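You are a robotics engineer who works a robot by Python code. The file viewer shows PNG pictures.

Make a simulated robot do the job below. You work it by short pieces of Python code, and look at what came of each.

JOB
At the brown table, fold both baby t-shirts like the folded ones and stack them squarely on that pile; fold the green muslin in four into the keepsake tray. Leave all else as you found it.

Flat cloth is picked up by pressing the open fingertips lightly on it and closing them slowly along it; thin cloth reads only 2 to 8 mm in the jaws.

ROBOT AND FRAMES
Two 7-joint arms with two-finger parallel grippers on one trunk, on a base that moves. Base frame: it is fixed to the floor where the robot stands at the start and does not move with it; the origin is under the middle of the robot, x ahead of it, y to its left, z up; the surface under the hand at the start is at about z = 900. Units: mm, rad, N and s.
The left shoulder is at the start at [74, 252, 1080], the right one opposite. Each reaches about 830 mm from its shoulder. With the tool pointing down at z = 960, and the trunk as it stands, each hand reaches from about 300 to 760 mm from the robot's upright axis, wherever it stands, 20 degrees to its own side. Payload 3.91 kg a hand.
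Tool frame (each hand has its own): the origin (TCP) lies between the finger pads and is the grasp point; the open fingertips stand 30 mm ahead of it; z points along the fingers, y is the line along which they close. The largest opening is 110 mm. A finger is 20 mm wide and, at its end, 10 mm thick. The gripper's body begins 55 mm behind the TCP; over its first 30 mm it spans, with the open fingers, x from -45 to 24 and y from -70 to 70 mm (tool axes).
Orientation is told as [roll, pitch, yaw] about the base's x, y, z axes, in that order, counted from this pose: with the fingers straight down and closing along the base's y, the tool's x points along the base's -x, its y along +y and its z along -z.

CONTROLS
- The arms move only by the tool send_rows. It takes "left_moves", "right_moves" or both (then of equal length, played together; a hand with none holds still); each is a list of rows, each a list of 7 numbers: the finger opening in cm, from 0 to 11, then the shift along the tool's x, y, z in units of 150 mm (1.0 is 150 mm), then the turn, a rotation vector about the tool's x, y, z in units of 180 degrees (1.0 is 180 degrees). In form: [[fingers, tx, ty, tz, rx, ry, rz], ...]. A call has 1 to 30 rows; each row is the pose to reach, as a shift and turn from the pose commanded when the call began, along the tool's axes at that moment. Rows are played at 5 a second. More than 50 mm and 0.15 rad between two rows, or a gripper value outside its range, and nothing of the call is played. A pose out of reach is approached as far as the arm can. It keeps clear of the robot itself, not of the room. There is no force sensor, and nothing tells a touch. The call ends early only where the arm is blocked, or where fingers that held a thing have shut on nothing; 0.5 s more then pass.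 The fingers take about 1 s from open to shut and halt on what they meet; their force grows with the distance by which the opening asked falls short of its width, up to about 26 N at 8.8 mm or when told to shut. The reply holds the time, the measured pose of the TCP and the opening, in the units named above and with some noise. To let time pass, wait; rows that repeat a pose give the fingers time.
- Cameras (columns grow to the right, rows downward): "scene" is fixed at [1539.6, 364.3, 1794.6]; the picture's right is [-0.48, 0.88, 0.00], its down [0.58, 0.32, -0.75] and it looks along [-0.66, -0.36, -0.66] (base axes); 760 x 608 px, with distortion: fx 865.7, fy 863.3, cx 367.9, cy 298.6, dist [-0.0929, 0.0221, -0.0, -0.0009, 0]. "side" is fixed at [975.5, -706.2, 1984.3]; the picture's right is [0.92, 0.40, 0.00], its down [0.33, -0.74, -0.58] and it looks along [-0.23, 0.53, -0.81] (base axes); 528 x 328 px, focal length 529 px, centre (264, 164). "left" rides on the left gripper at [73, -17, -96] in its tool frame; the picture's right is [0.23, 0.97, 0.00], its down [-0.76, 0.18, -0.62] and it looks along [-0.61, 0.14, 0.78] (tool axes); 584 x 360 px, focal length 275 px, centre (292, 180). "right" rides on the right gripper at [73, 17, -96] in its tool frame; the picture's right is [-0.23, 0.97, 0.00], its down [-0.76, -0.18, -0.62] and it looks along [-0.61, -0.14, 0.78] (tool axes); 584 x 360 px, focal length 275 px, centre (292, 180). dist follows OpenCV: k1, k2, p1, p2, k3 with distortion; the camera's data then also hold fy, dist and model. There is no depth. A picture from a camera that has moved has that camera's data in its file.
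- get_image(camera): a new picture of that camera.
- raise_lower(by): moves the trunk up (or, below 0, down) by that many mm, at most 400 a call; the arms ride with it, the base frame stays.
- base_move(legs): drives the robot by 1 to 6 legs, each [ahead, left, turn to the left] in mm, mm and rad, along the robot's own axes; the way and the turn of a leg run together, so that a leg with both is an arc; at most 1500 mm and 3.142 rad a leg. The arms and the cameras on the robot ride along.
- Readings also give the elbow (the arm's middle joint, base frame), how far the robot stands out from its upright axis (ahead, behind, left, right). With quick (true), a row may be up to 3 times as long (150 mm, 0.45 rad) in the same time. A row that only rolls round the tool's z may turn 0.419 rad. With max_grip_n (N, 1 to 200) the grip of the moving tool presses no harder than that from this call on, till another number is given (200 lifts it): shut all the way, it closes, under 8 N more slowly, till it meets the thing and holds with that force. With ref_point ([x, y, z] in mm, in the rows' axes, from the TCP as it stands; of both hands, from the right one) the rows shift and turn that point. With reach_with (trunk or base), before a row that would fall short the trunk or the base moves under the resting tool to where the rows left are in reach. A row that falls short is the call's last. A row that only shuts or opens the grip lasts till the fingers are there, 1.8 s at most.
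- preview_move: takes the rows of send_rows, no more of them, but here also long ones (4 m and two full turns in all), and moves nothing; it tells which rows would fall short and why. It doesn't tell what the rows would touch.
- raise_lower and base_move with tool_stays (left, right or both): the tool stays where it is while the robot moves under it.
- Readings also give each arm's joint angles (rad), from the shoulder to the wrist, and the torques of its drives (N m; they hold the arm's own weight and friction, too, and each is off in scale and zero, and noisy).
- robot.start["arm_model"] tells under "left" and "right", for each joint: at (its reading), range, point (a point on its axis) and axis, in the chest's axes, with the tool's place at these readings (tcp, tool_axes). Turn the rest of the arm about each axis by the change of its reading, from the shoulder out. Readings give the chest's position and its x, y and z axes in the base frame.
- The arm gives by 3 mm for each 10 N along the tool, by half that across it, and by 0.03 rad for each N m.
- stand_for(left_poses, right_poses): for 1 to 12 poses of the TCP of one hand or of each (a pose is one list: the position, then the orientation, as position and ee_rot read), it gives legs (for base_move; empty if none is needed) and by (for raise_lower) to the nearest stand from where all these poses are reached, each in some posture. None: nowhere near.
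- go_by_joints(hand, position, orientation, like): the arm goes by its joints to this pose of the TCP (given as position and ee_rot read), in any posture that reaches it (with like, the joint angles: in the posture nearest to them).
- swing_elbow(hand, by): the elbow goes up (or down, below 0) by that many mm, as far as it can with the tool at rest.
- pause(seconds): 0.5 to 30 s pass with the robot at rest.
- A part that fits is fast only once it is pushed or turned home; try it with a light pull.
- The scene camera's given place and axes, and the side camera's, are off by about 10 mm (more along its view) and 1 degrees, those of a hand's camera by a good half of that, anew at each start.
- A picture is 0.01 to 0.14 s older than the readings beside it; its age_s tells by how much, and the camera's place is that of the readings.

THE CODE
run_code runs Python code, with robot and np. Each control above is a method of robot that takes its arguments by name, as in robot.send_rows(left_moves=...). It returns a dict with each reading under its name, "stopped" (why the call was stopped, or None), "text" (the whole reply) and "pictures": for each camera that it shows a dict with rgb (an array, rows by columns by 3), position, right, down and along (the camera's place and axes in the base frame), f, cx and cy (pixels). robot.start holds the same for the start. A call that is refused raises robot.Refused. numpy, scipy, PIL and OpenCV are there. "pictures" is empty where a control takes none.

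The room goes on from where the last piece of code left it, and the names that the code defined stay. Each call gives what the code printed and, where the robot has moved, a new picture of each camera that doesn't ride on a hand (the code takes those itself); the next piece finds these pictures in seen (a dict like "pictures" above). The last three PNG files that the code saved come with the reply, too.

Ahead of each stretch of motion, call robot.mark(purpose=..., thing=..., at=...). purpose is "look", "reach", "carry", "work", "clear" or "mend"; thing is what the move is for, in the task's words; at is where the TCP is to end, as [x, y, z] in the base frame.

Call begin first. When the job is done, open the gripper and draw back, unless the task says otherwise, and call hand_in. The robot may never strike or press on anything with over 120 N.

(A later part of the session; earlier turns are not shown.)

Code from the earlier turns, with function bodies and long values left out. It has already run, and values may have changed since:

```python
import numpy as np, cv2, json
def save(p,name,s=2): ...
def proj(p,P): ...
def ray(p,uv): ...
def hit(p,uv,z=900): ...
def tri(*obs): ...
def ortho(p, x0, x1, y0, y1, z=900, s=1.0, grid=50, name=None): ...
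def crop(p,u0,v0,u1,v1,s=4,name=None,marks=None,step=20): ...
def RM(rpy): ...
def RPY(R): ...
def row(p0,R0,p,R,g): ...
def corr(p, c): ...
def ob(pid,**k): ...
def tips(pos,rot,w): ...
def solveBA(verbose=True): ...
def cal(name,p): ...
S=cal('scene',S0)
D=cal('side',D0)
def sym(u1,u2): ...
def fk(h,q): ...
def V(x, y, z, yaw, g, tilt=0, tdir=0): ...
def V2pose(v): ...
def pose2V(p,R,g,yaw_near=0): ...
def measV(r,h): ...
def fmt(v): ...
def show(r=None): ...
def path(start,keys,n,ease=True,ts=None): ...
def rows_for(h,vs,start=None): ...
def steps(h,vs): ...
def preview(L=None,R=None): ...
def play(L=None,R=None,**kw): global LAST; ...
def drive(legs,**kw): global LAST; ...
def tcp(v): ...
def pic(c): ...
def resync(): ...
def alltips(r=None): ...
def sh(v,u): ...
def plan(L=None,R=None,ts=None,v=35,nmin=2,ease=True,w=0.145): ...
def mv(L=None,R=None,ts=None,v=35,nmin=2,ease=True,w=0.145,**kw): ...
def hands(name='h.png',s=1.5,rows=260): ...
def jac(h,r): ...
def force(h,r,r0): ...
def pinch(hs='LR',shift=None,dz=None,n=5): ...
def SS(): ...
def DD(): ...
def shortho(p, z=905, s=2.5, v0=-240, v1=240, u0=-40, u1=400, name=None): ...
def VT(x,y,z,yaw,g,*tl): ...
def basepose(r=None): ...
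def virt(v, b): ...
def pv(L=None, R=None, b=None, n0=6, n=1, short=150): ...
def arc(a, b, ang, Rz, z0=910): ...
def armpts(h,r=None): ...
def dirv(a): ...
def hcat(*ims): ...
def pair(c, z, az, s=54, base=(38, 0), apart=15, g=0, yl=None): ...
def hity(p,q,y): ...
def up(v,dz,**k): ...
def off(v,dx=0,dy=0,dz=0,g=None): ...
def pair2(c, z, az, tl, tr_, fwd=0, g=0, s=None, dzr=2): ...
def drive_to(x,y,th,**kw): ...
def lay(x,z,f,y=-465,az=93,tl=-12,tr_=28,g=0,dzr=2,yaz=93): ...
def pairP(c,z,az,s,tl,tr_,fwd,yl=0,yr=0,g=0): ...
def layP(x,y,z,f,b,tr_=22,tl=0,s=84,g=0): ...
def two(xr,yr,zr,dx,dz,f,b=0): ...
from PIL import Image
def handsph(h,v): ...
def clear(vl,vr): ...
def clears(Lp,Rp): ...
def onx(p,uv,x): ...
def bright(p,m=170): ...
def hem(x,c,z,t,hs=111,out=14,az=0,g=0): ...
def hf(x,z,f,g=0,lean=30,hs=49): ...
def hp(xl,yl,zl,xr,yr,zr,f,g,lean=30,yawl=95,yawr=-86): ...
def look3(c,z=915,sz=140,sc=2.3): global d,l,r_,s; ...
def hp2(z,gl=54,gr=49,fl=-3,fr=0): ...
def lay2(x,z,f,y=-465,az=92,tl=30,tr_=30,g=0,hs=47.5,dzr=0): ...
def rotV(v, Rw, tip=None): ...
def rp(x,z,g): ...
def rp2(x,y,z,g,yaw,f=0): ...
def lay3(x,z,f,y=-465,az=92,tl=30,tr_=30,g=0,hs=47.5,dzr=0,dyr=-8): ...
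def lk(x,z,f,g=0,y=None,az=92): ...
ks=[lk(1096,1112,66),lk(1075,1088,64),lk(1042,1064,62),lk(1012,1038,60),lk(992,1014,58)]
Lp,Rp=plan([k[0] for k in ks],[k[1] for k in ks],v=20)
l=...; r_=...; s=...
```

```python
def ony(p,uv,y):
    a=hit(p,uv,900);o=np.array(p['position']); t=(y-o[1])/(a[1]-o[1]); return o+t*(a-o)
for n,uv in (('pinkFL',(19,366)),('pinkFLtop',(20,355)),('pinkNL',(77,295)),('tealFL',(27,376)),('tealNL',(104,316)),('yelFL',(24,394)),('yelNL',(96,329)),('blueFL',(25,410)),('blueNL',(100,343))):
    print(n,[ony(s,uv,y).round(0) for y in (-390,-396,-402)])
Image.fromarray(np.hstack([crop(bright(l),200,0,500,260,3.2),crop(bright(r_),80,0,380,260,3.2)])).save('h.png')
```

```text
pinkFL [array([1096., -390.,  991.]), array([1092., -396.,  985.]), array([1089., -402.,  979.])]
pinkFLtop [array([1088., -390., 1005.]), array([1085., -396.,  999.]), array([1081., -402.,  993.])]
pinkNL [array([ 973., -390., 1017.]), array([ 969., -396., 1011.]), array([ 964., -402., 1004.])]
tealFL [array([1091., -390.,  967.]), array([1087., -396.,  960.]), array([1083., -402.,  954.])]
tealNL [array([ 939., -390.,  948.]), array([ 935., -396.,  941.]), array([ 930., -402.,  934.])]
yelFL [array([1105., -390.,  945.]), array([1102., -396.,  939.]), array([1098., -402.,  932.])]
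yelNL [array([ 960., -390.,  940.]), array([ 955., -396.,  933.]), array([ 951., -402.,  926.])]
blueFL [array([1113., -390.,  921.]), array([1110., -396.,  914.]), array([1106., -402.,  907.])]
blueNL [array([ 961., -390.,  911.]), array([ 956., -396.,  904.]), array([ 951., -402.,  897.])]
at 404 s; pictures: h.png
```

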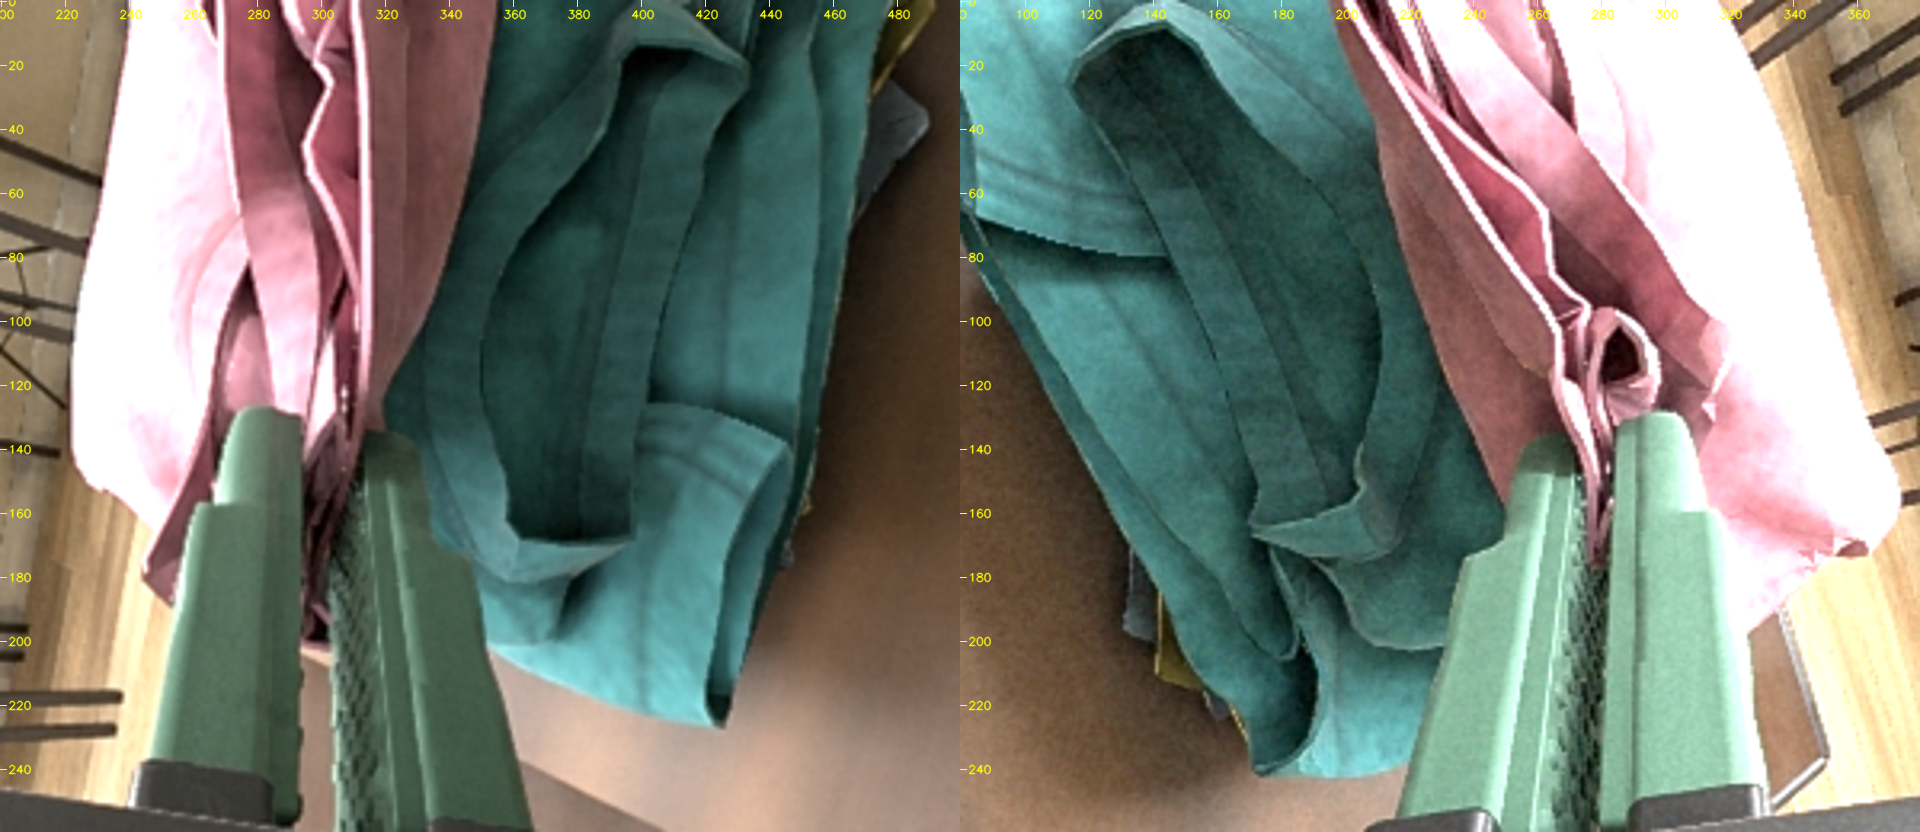

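```python
ks=[lk(985,1002,58),lk(980,993,58),lk(978,989,58),lk(977,992,58,g=14),lk(974,996,58,g=24),lk(964,998,58,g=26),lk(948,1002,58,g=26),lk(928,1010,57,g=26)]
Lp=[k[0] for k in ks];Rp=[k[1] for k in ks]
def spread(k,dy): return off(k[0],0,dy,0),off(k[1],0,-dy,0)
tail=[spread(lk(905,1040,52,g=26,y=-458),6),spread(lk(900,1095,44,g=26,y=-450),14)]
Lp+=path(Lp[-1],[k[0] for k in tail],4,False);Rp+=path(Rp[-1],[k[1] for k in tail],4,False)
print(clears(Lp,Rp))
if preview(Lp,Rp):
    play(Lp[:3],Rp[:3])
    robot.mark(purpose='clear',thing='folded pink t-shirt on the pile',at=tcp(Lp[-1]))
    play(Lp[3:],Rp[3:]);show()
    s=pic('scene');d=pic('side');l,r_=hands('h.png',rows=360)
    crop(s,0,220,180,460,4,'c.png');
```

```text
[39.0, 39.0, 39.0, 39.0, 39.0, 39.0, 39.0, 39.0, 47.0, 53.0, 60.0, 67.0]
L max step [26.658  0.06 ]
R max step [25.95   0.061]
every row is in reach
t 407.7 stopped None base [269.8, -315.0, -0.043] chest [328.3, -318.7, 1089.1]
  L tip(898.0,-388.4,1095.2) yaw 80.3 tilt 51.0@-38 g 25.8 err [-0.4  0.2  0.2] q [2.54, 0.34, -1.66, 1.61, -1.78, 0.93, -0.25] tq [19.55, 0.59, 8.2, -2.69, -0.63, -0.42, 0.02]
  R tip(903.7,-512.5,1095.8) yaw -83.1 tilt 51.4@42 g 26.2 err [ 2.  -1.   0.8] q [2.19, 0.86, -1.2, 1.69, -1.54, 1.09, -0.86] tq [15.51, 0.37, 9.55, -0.45, 0.2, -0.74, 0.02]
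at 408 s; pictures: scene, side, h.png, c.png
```

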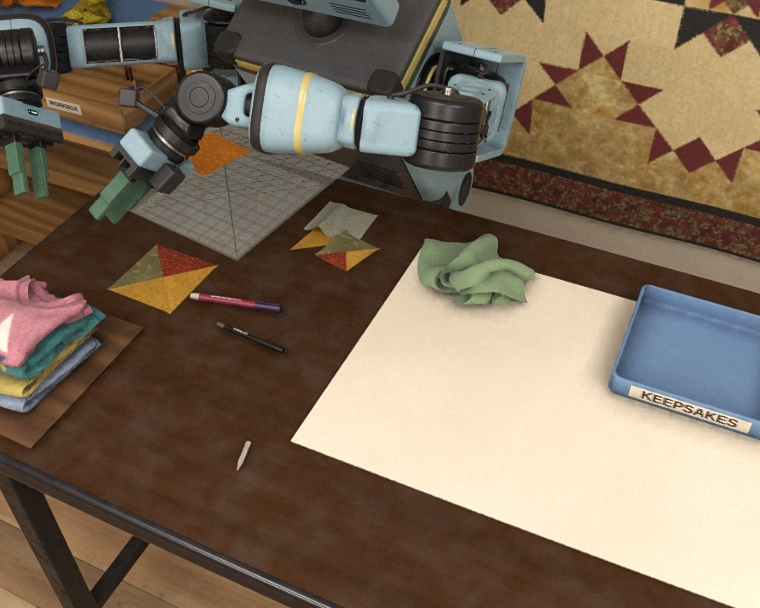

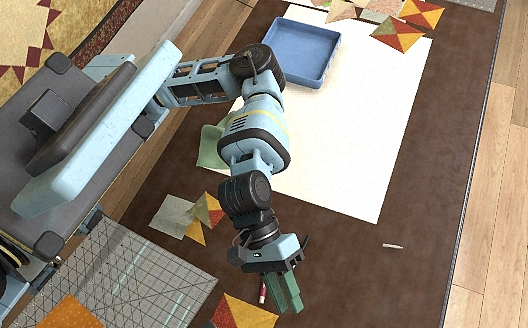

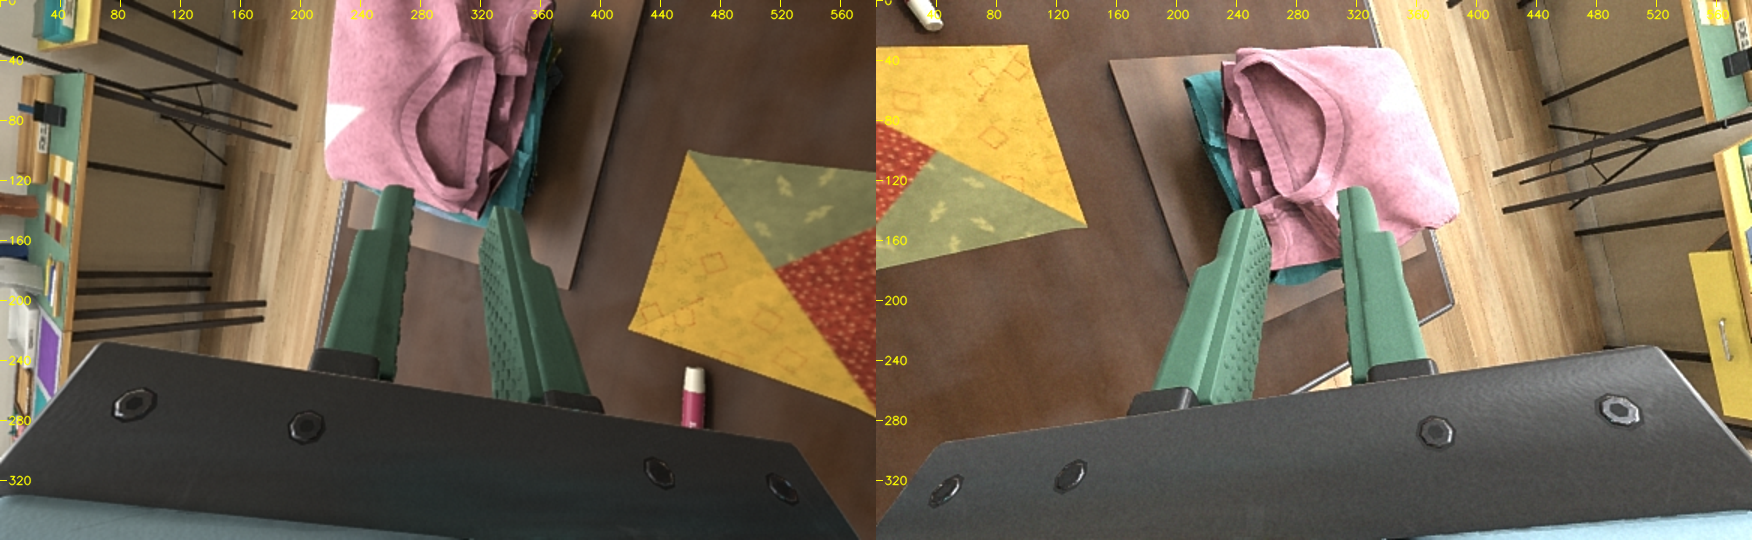

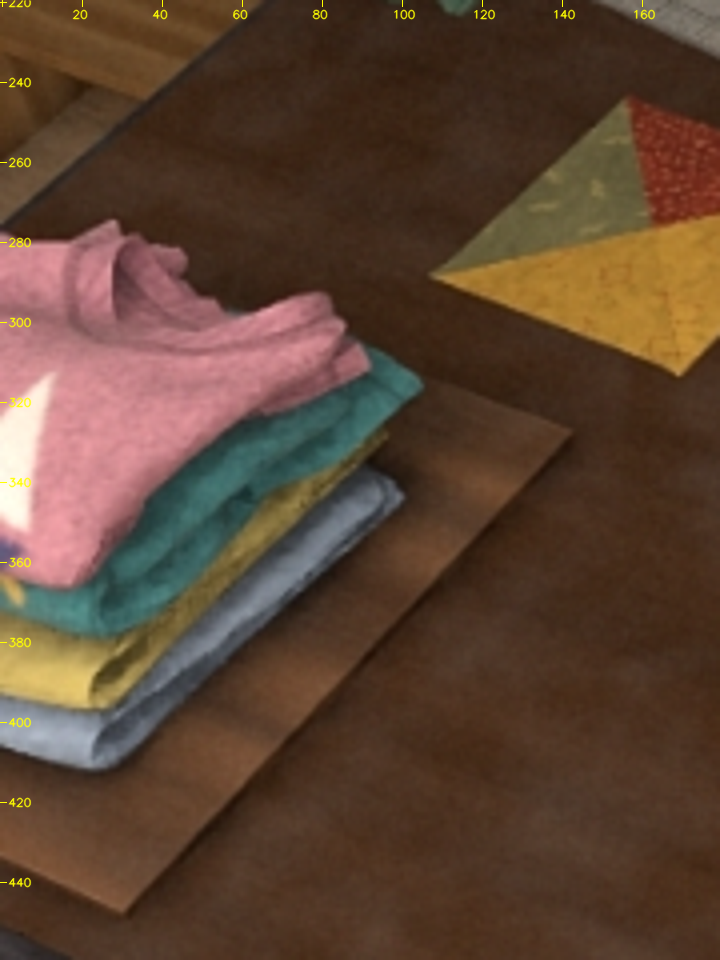

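```python
Image.fromarray(np.hstack([crop(bright(l),200,0,420,180,4.4),crop(bright(r_),190,20,410,200,4.4)])).save('h.png')
Image.fromarray(hcat(*[ortho(p,900,1160,-590,-350,z=995,s=2.5,grid=20) for p in (s,l,r_)])).save('o.png')
```

```text
at 408 s; pictures: h.png, o.png
```

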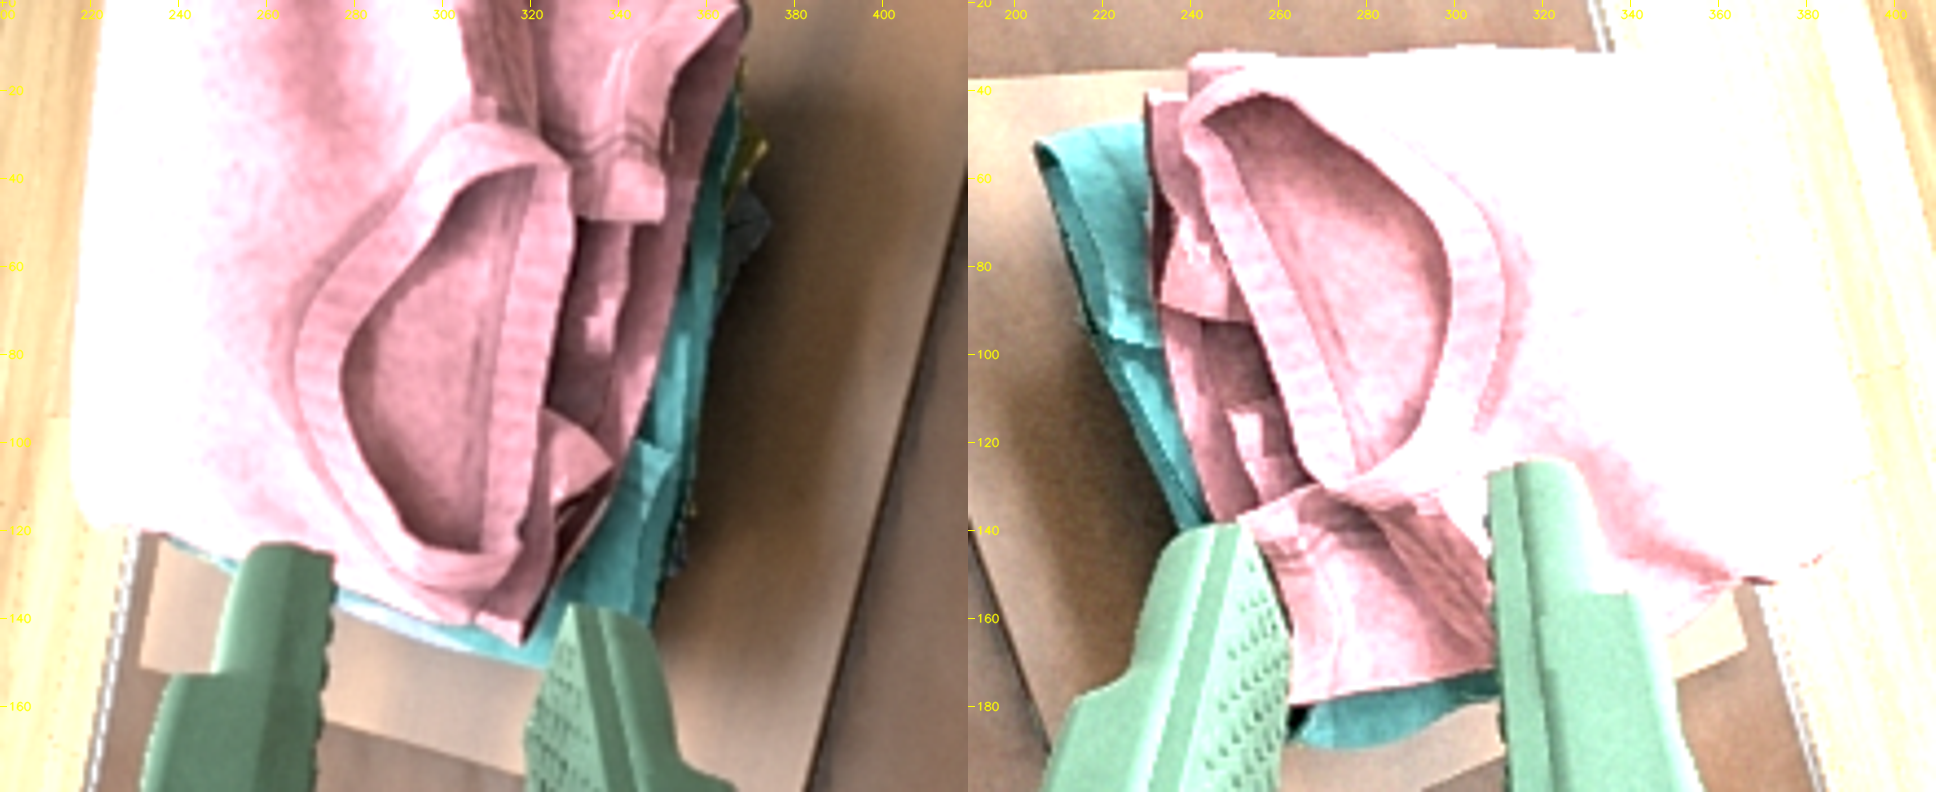

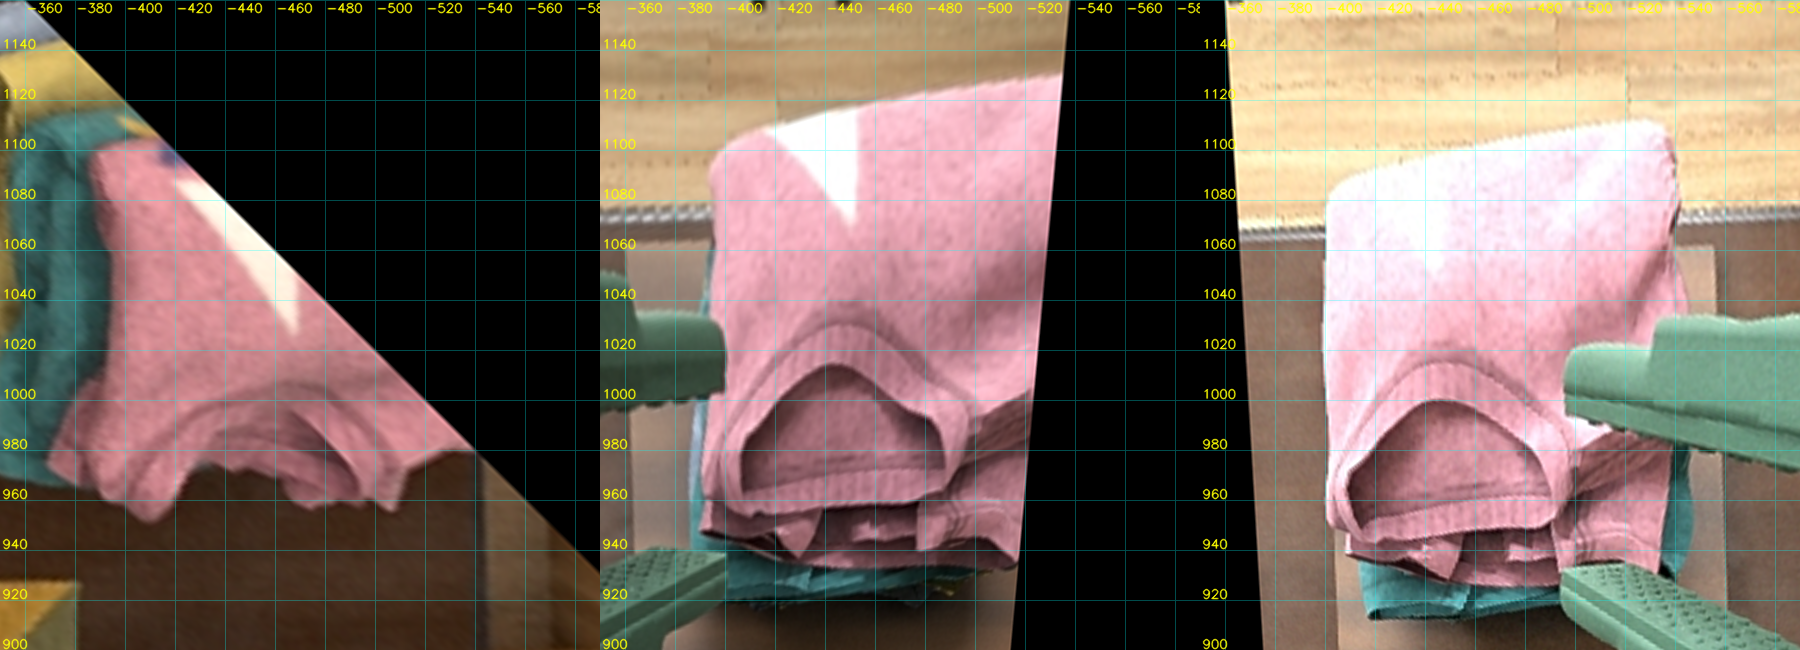

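```python
Image.fromarray(np.hstack([crop(l,200,0,420,180,4.4),crop(r_,190,20,410,200,4.4)])).save('h.png')
print('sail tip',tri((s,(12.5,312.5)),(l,(246,71))))
print('collar R tip',tri((s,(28,275)),(l,(328,38))), tri((s,(28,275)),(r_,(271,130))))
print('collar L tip',tri((s,(81,293)),(l,(317,122))), tri((s,(81,293)),(r_,(239,47))))
print('hem NL',tri((s,(91.5,311)),(l,(318,145))), tri((s,(91.5,311)),(r_,(230,41))))
print('teal NL',tri((s,(105,316)),(r_,(205,53))))
print('hem NR',tri((l,(366,3)),(r_,(262,178))))
print('FL',tri((s,(14,352)),(l,(217,112))),tri((s,(14,352)),(r_,(343,35))))
```

```text
sail tip (array([1040.1, -446.6, 1016.3]), [0.2, 0.2])
collar R tip (array([ 963.3, -489. , 1003.6]), [5.7, 5.7]) (array([ 956.2, -496. ,  998.4]), [6.3, 6.3])
collar L tip (array([ 952.6, -409.8,  996.2]), [1.9, 1.9]) (array([ 947.7, -412.5,  990.8]), [0.6, 0.6])
hem NL (array([ 959.1, -390.1,  974.9]), [1.1, 1.1]) (array([ 952.8, -395.5,  967.1]), [0.7, 0.7])
teal NL (array([ 933.9, -394.4,  941.5]), [0.2, 0.2])
hem NR (array([ 950.1, -532.8,  962.1]), [3.8, 3.8])
FL (array([1088.1, -400.5, 1005.6]), [0.2, 0.2]) (array([1080.8, -406.7,  995.6]), [3.6, 3.6])
at 408 s; pictures: h.png
```

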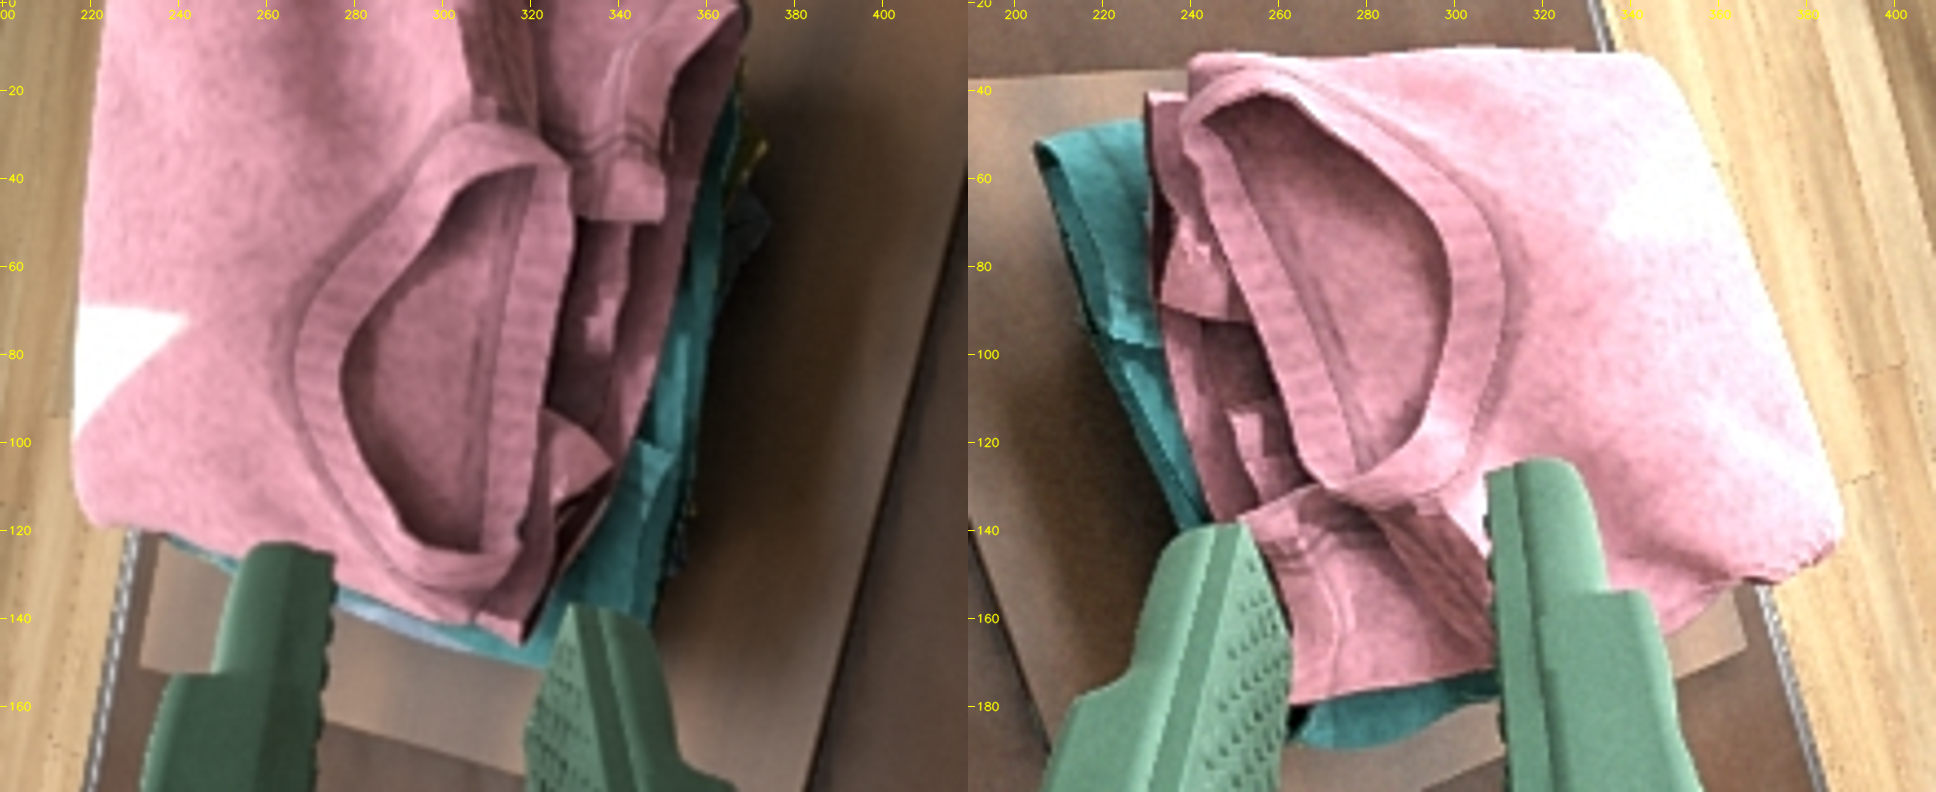

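```python
Image.fromarray(hcat(crop(s,405,222,550,318,7.5,step=10),crop(D,185,100,275,180,9,step=10))).save('c.png')
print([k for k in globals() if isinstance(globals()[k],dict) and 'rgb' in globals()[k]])
```

```text
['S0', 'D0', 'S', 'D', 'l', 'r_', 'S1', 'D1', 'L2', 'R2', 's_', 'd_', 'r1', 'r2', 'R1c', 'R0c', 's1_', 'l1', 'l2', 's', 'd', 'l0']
at 408 s; pictures: c.png
```

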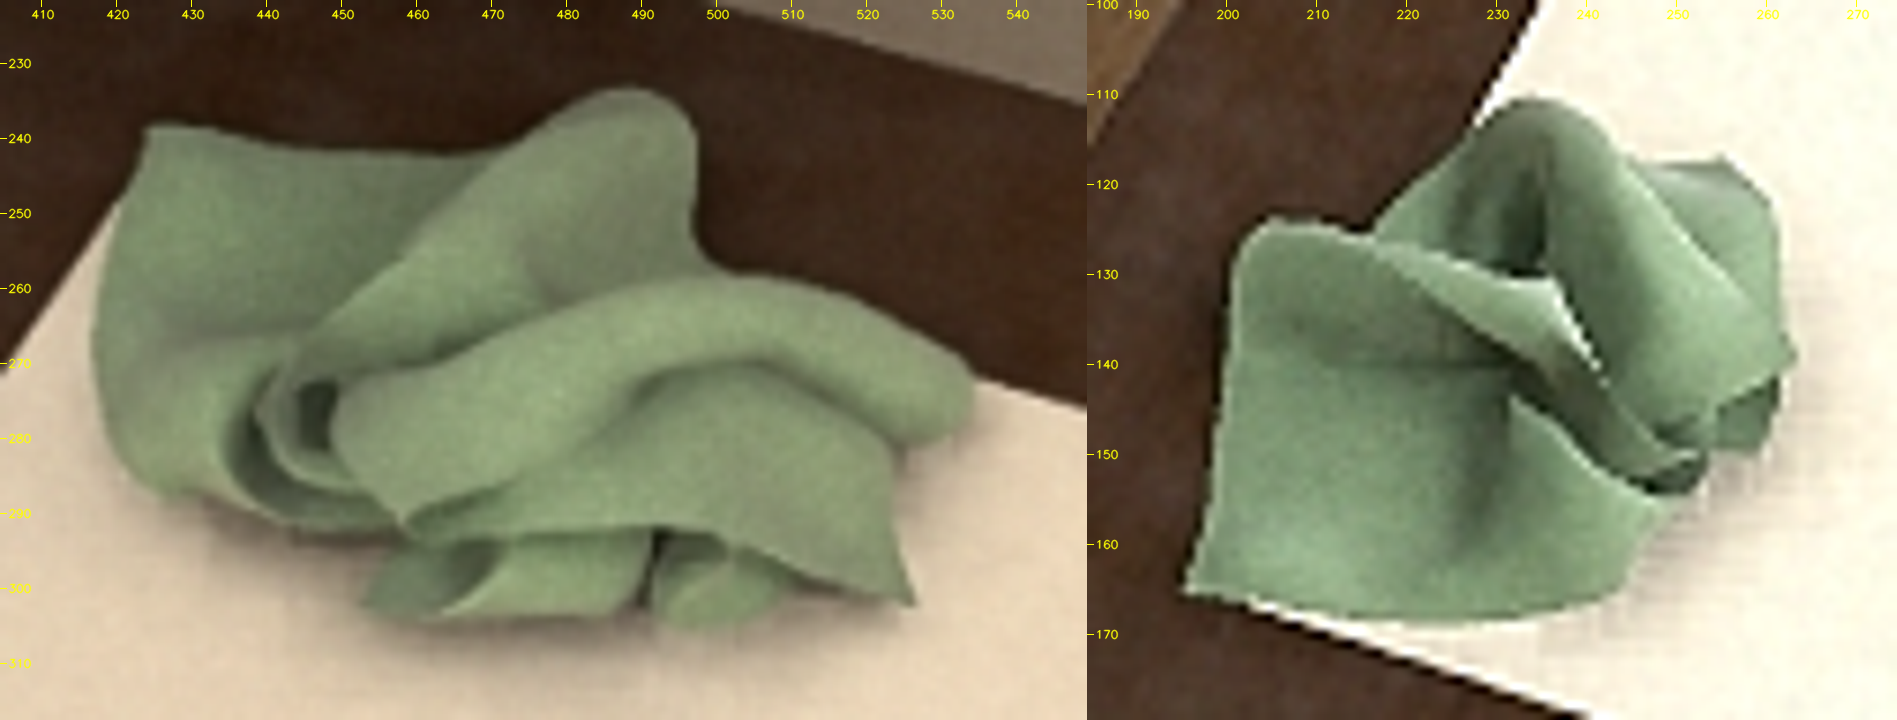

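```python
pts={'A':((424,238.5),(195.5,165)),'B':((526.5,302),(255,117)),'C':((459,291),(263,139)),'peak':((489,234),(234,110)),'E':((441,268),(231.5,143.5))}
for k,(a,b) in pts.items(): print(k,tri((S,a),(D,b)),hit(S,a,902).round(0),hit(D,b,902).round(0))
Image.fromarray(hcat(ortho(S,420,700,-120,180,z=915,s=3,grid=20),ortho(D,420,700,-120,180,z=915,s=3,grid=20))).save('o.png')
```

```text
A (array([518.4, -74. , 903. ]), [0.8, 0.8]) [518. -75. 902.] [517. -73. 902.]
B (array([589.4, 130.6, 902.3]), [0.1, 0.1]) [589. 131. 902.] [589. 131. 902.]
C (array([651.5,  42.9, 940.1]), [0.5, 0.5]) [612.  28. 902.] [639.  71. 902.]
peak (array([569.2,  55. , 996.3]), [2.8, 2.8]) [458.  17. 902.] [527. 131. 902.]
E (array([591.5,  -4.1, 931. ]), [11.1, 11.1]) [575. -19. 902.] [570.  25. 902.]
at 408 s; pictures: o.png
```

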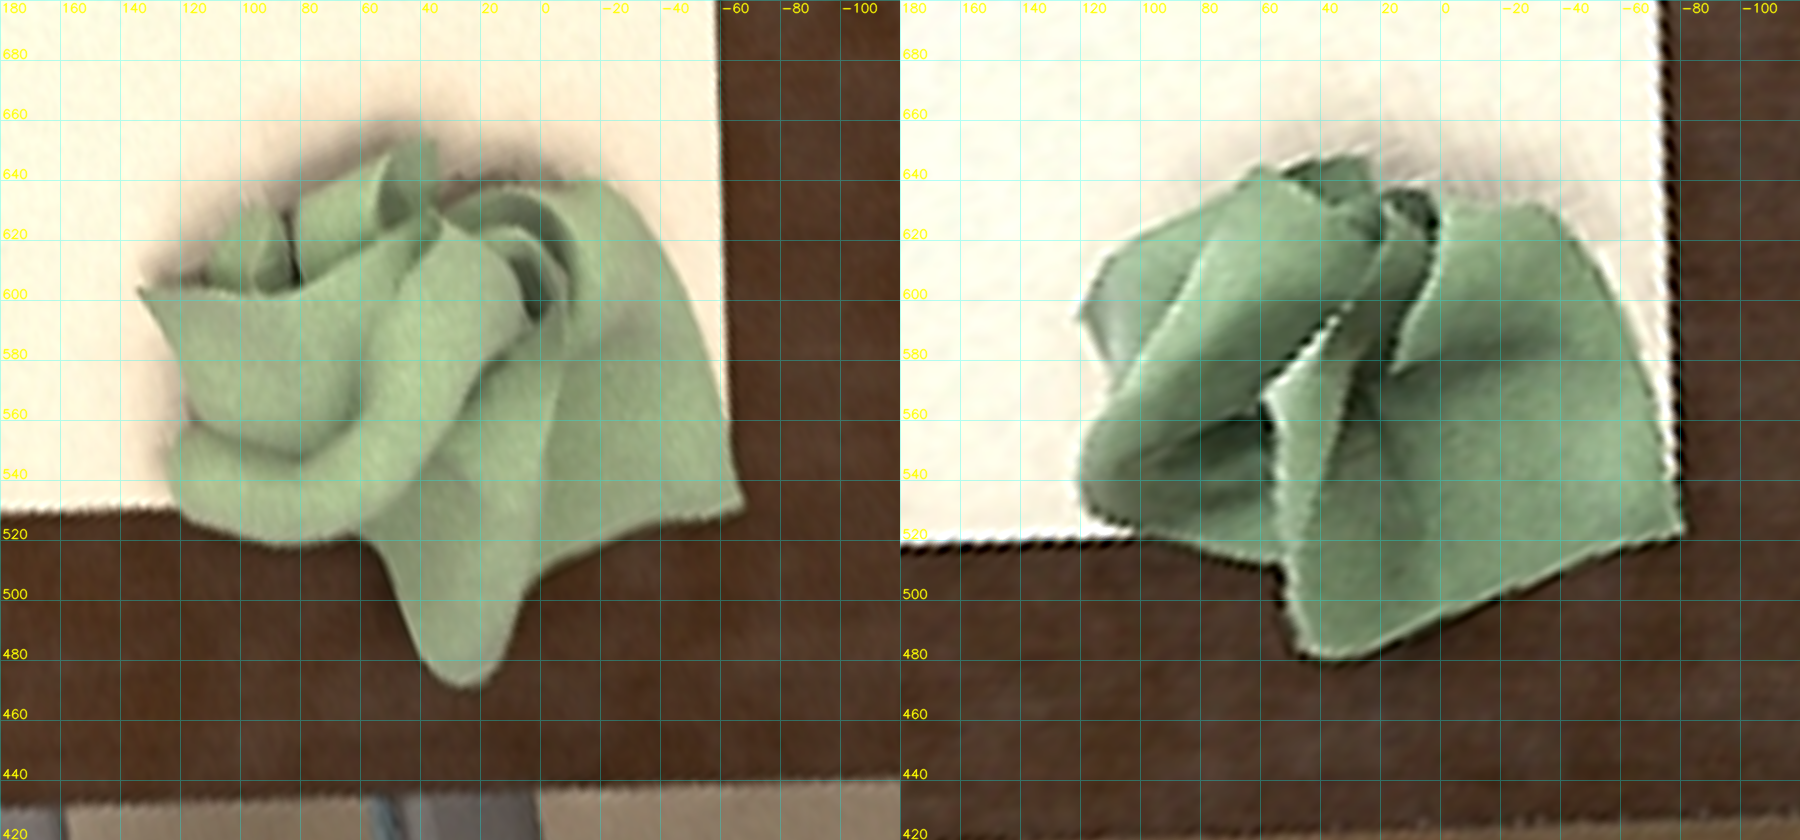

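```python
robot.mark(purpose='reach',thing='green muslin',at=[589,131,1030])
drive_to(120,40,0); show()
PL=V(592,128,1010,105,34,12,-80); PR=V(520,-72,1010,-160,34,8,60)
Lp,Rp=plan([V(680,80,1075,95,30,30,-45),PL],[V(640,-110,1075,-115,30,28,45),PR],v=32)
print(len(Lp),clears(Lp,Rp),preview(Lp,Rp))
```

```text
t 411.7 stopped None base [123.4, 36.7, 0.007] chest [175.9, 36.4, 1089.3]
  L tip(748.2,-10.6,1095.4) yaw 82.6 tilt 51.1@-36 g 25.8 err [0. 0. 0.] q [2.54, 0.34, -1.66, 1.61, -1.78, 0.93, -0.25] tq [18.84, -0.31, 8.68, -2.52, -0.63, -0.39, 0.02]
  R tip(758.4,-133.7,1095.4) yaw -80.7 tilt 51.4@45 g 26.2 err [0. 0. 0.] q [2.19, 0.86, -1.2, 1.69, -1.54, 1.09, -0.86] tq [15.94, -0.09, 9.26, -0.43, 0.06, -0.71, 0.05]
L max step [17.836  0.08 ]
R max step [21.678  0.141]
every row is in reach
14 [71.0, 75.0, 79.0, 84.0, 88.0, 92.0, 95.0, 98.0, 101.0, 104.0, 107.0, 109.0, 110.0, 111.0] True
at 412 s; pictures: scene, side
```

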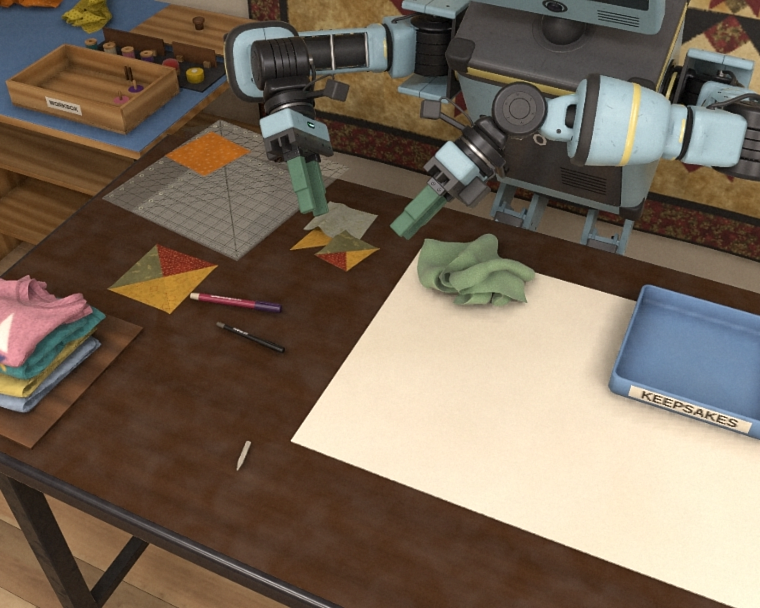

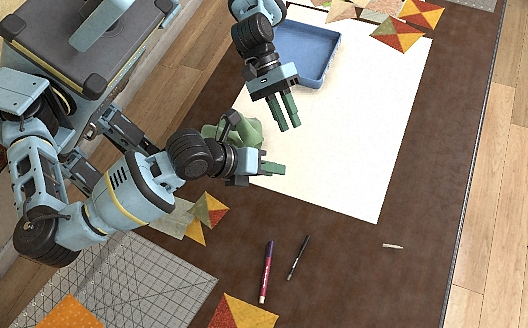

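```python
play(Lp[:9],Rp[:9])
lA,rA=pic('left'),pic('right')
play(Lp[9:],Rp[9:]);show()
lB,rB=pic('left'),pic('right')
Image.fromarray(np.vstack([np.hstack([crop(lA,0,0,584,260,1.6,step=40),crop(rA,0,0,584,260,1.6,step=40)]),np.hstack([crop(lB,0,0,584,260,1.6,step=40),crop(rB,0,0,584,260,1.6,step=40)])])).save('h.png')
```

```text
t 416.1 stopped None base [123.3, 36.8, 0.007] chest [175.9, 36.7, 1090.0]
  L tip(591.7,127.6,1011.5) yaw 104.9 tilt 12.2@-83 g 34.9 err [-0.3 -0.4  1.5] q [2.54, 0.6, -1.65, 1.84, -1.15, 1.43, -0.08] tq [17.26, -2.19, 8.49, -2.19, -0.23, -0.1, 0.0]
  R tip(520.3,-71.9,1010.2) yaw -159.9 tilt 8.0@60 g 32.2 err [0.3 0.1 0.2] q [2.43, 0.67, -1.42, 2.13, -1.24, 1.6, 1.16] tq [13.24, 0.17, 8.27, -2.42, 0.16, -0.1, -0.04]
at 416 s; pictures: scene, side, h.png
```

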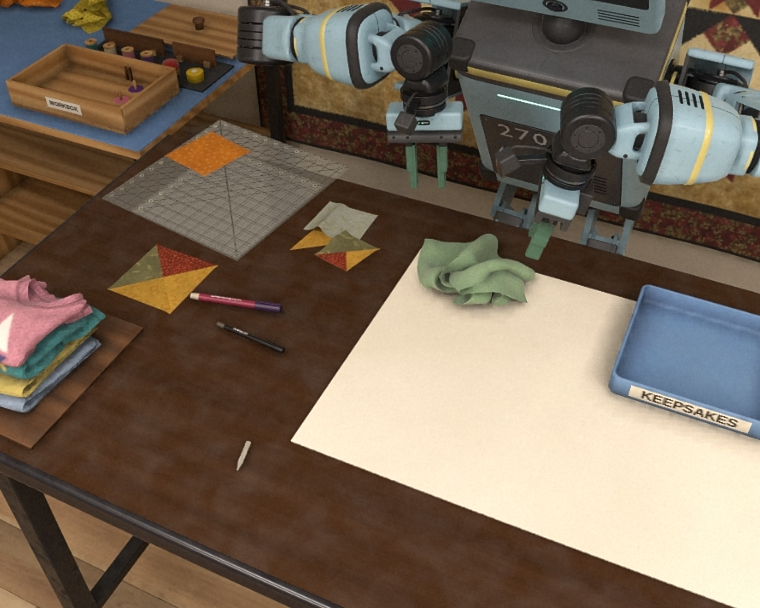

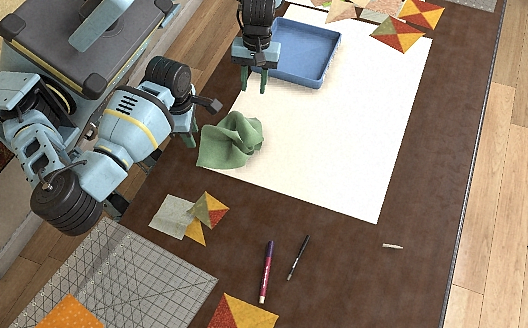

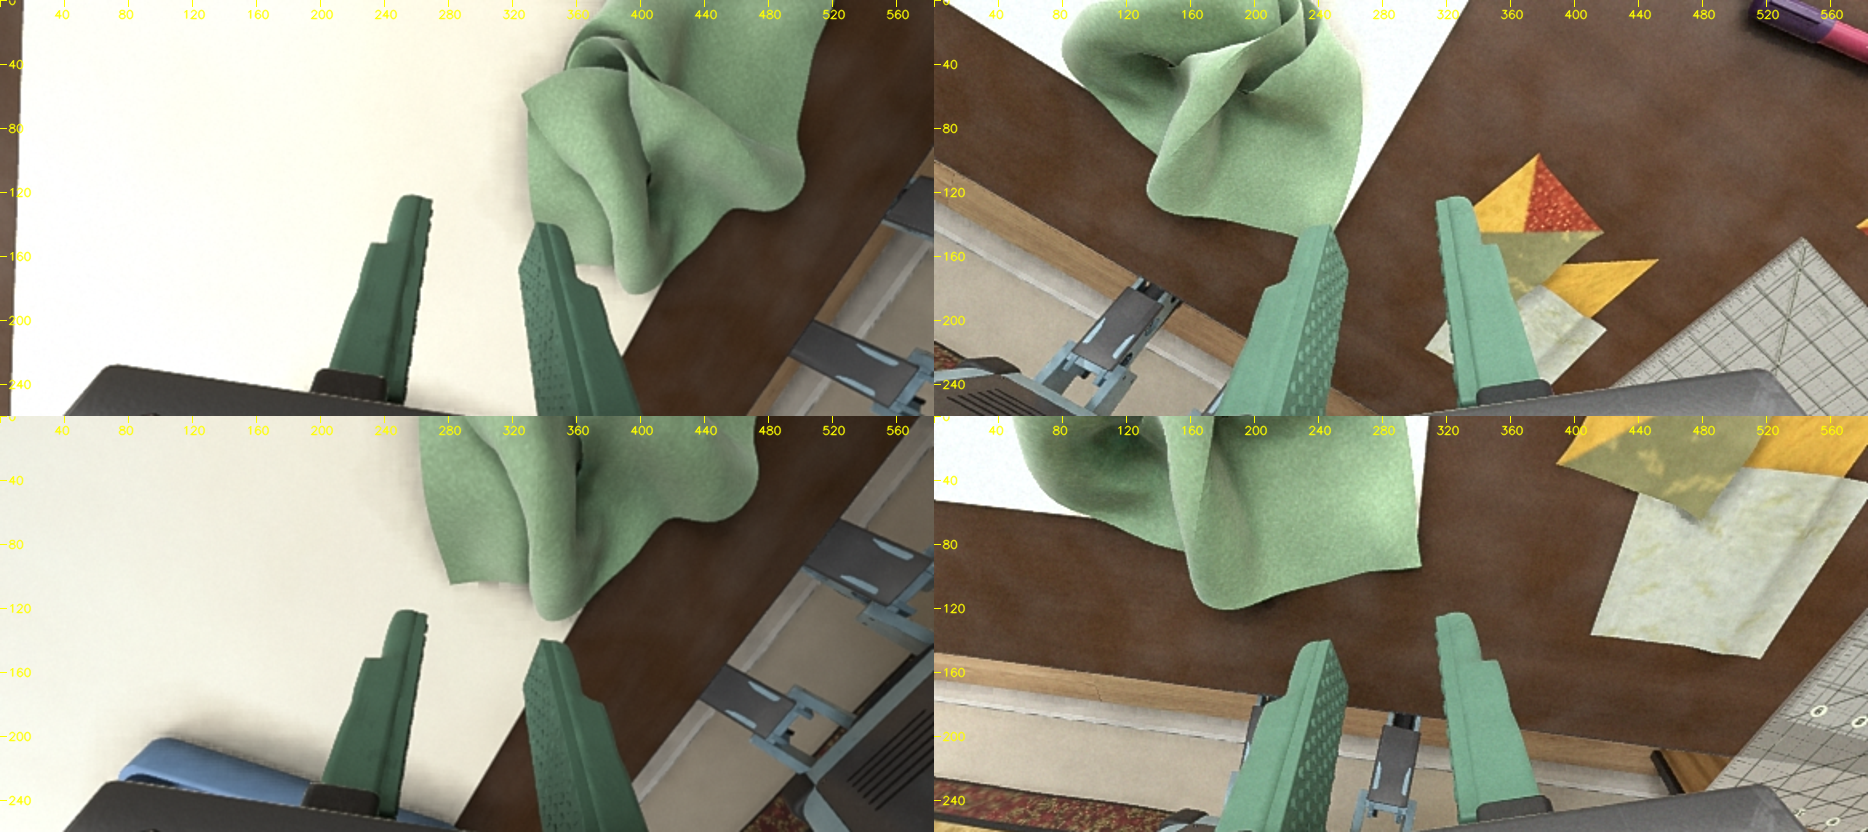

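```python
Image.fromarray(hcat(crop(lA,310,0,520,190,4.6),crop(rA,70,0,280,190,4.6))).save('h.png')
Image.fromarray(hcat(ortho(lB,480,680,20,180,z=902,s=4,grid=10),ortho(rB,440,640,-130,30,z=902,s=4,grid=10))).save('o.png')
print(hit(lB,(281,104),902),hit(rB,(304,94),902),tri((lB,(281,104)),(S,(526.5,302))),tri((rB,(304,94)),(D,(195.5,165))))
```

```text
[596.32967711 129.80401705 902.        ] [514.87835382 -73.34975645 902.        ] (array([596.2, 130.5, 907.7]), [1.8, 1.8]) (array([516.2, -73.1, 902.3]), [1.2, 1.2])
at 416 s; pictures: h.png, o.png
```

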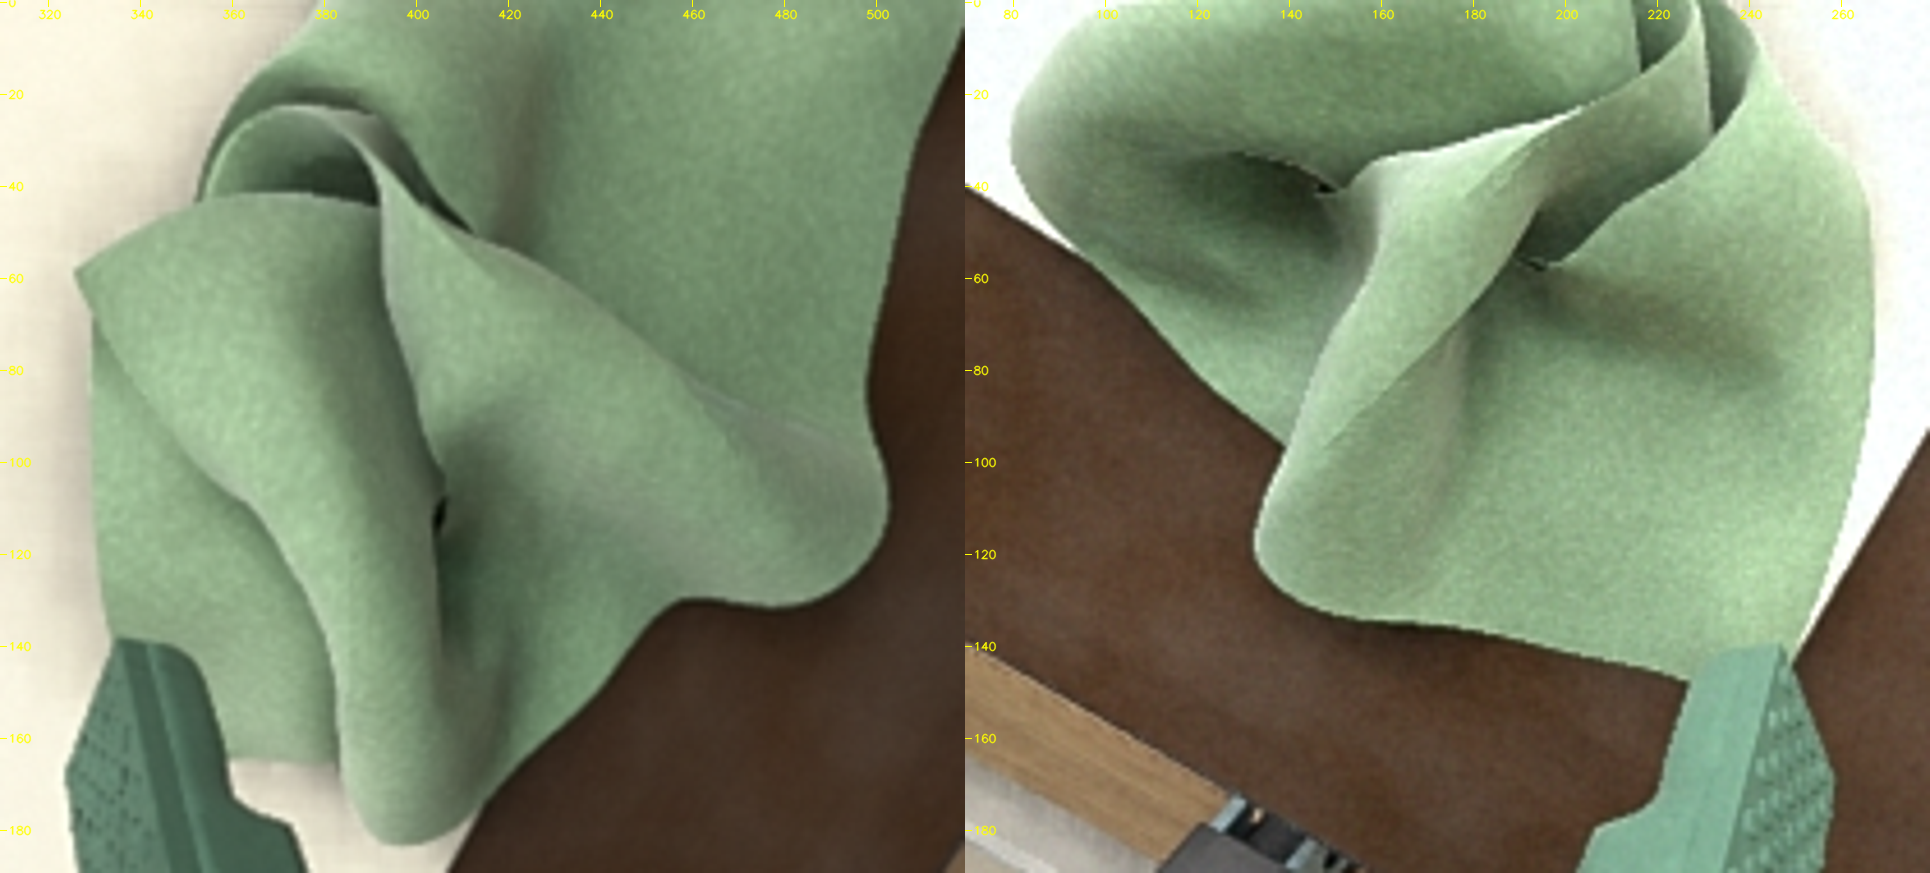

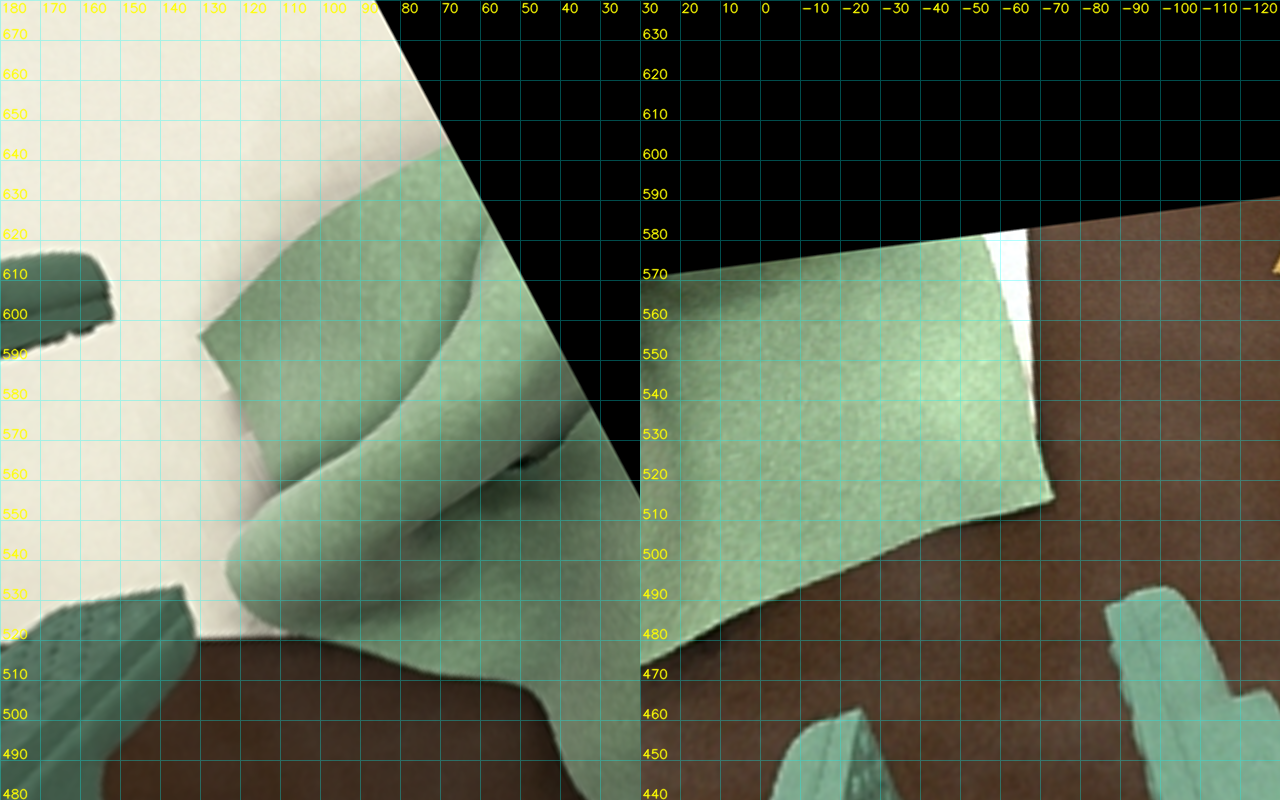

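```python
TL=V(598,117.5,916,150,27); TR=V(526,-62,914,-182,28)
Lp,Rp=plan([V(596,122,965,135,28,4,-80),TL],[V(524,-65,965,-175,28,3,60),TR],v=25)
print(len(Lp),clears(Lp,Rp))
if preview(Lp,Rp):
    robot.mark(purpose='reach',thing='green muslin: two corners',at=tcp(TL))
    play(Lp,Rp);show()
    l,r_=hands('h.png')
    Image.fromarray(hcat(ortho(l,550,650,70,170,z=903,s=7,grid=10),ortho(r_,480,580,-110,-10,z=902,s=7,grid=10))).save('o.png')
```

```text
7 [113.0, 103.0, 88.0, 75.0, 64.0, 55.0, 51.0]
L max step [21.747  0.145]
R max step [17.463  0.084]
every row is in reach
t 418.0 stopped None base [123.3, 36.8, 0.007] chest [175.8, 36.9, 1090.4]
  L tip(597.3,116.9,917.8) yaw 149.7 tilt 1.1@-143 g 27.9 err [-0.7 -0.6  1.8] q [2.52, 0.42, -1.9, 1.8, -1.22, 1.34, 0.74] tq [17.13, -0.59, 7.94, -1.67, -0.21, 0.08, 0.0]
  R tip(526.1,-61.8,914.2) yaw -182.2 tilt 0.1@-119 g 29.3 err [0.1 0.2 0.2] q [2.33, 0.56, -1.63, 2.1, -1.38, 1.53, 1.57] tq [14.07, 0.06, 8.63, -1.04, 0.11, 0.07, 0.0]
at 418 s; pictures: scene, side, h.png, o.png
```

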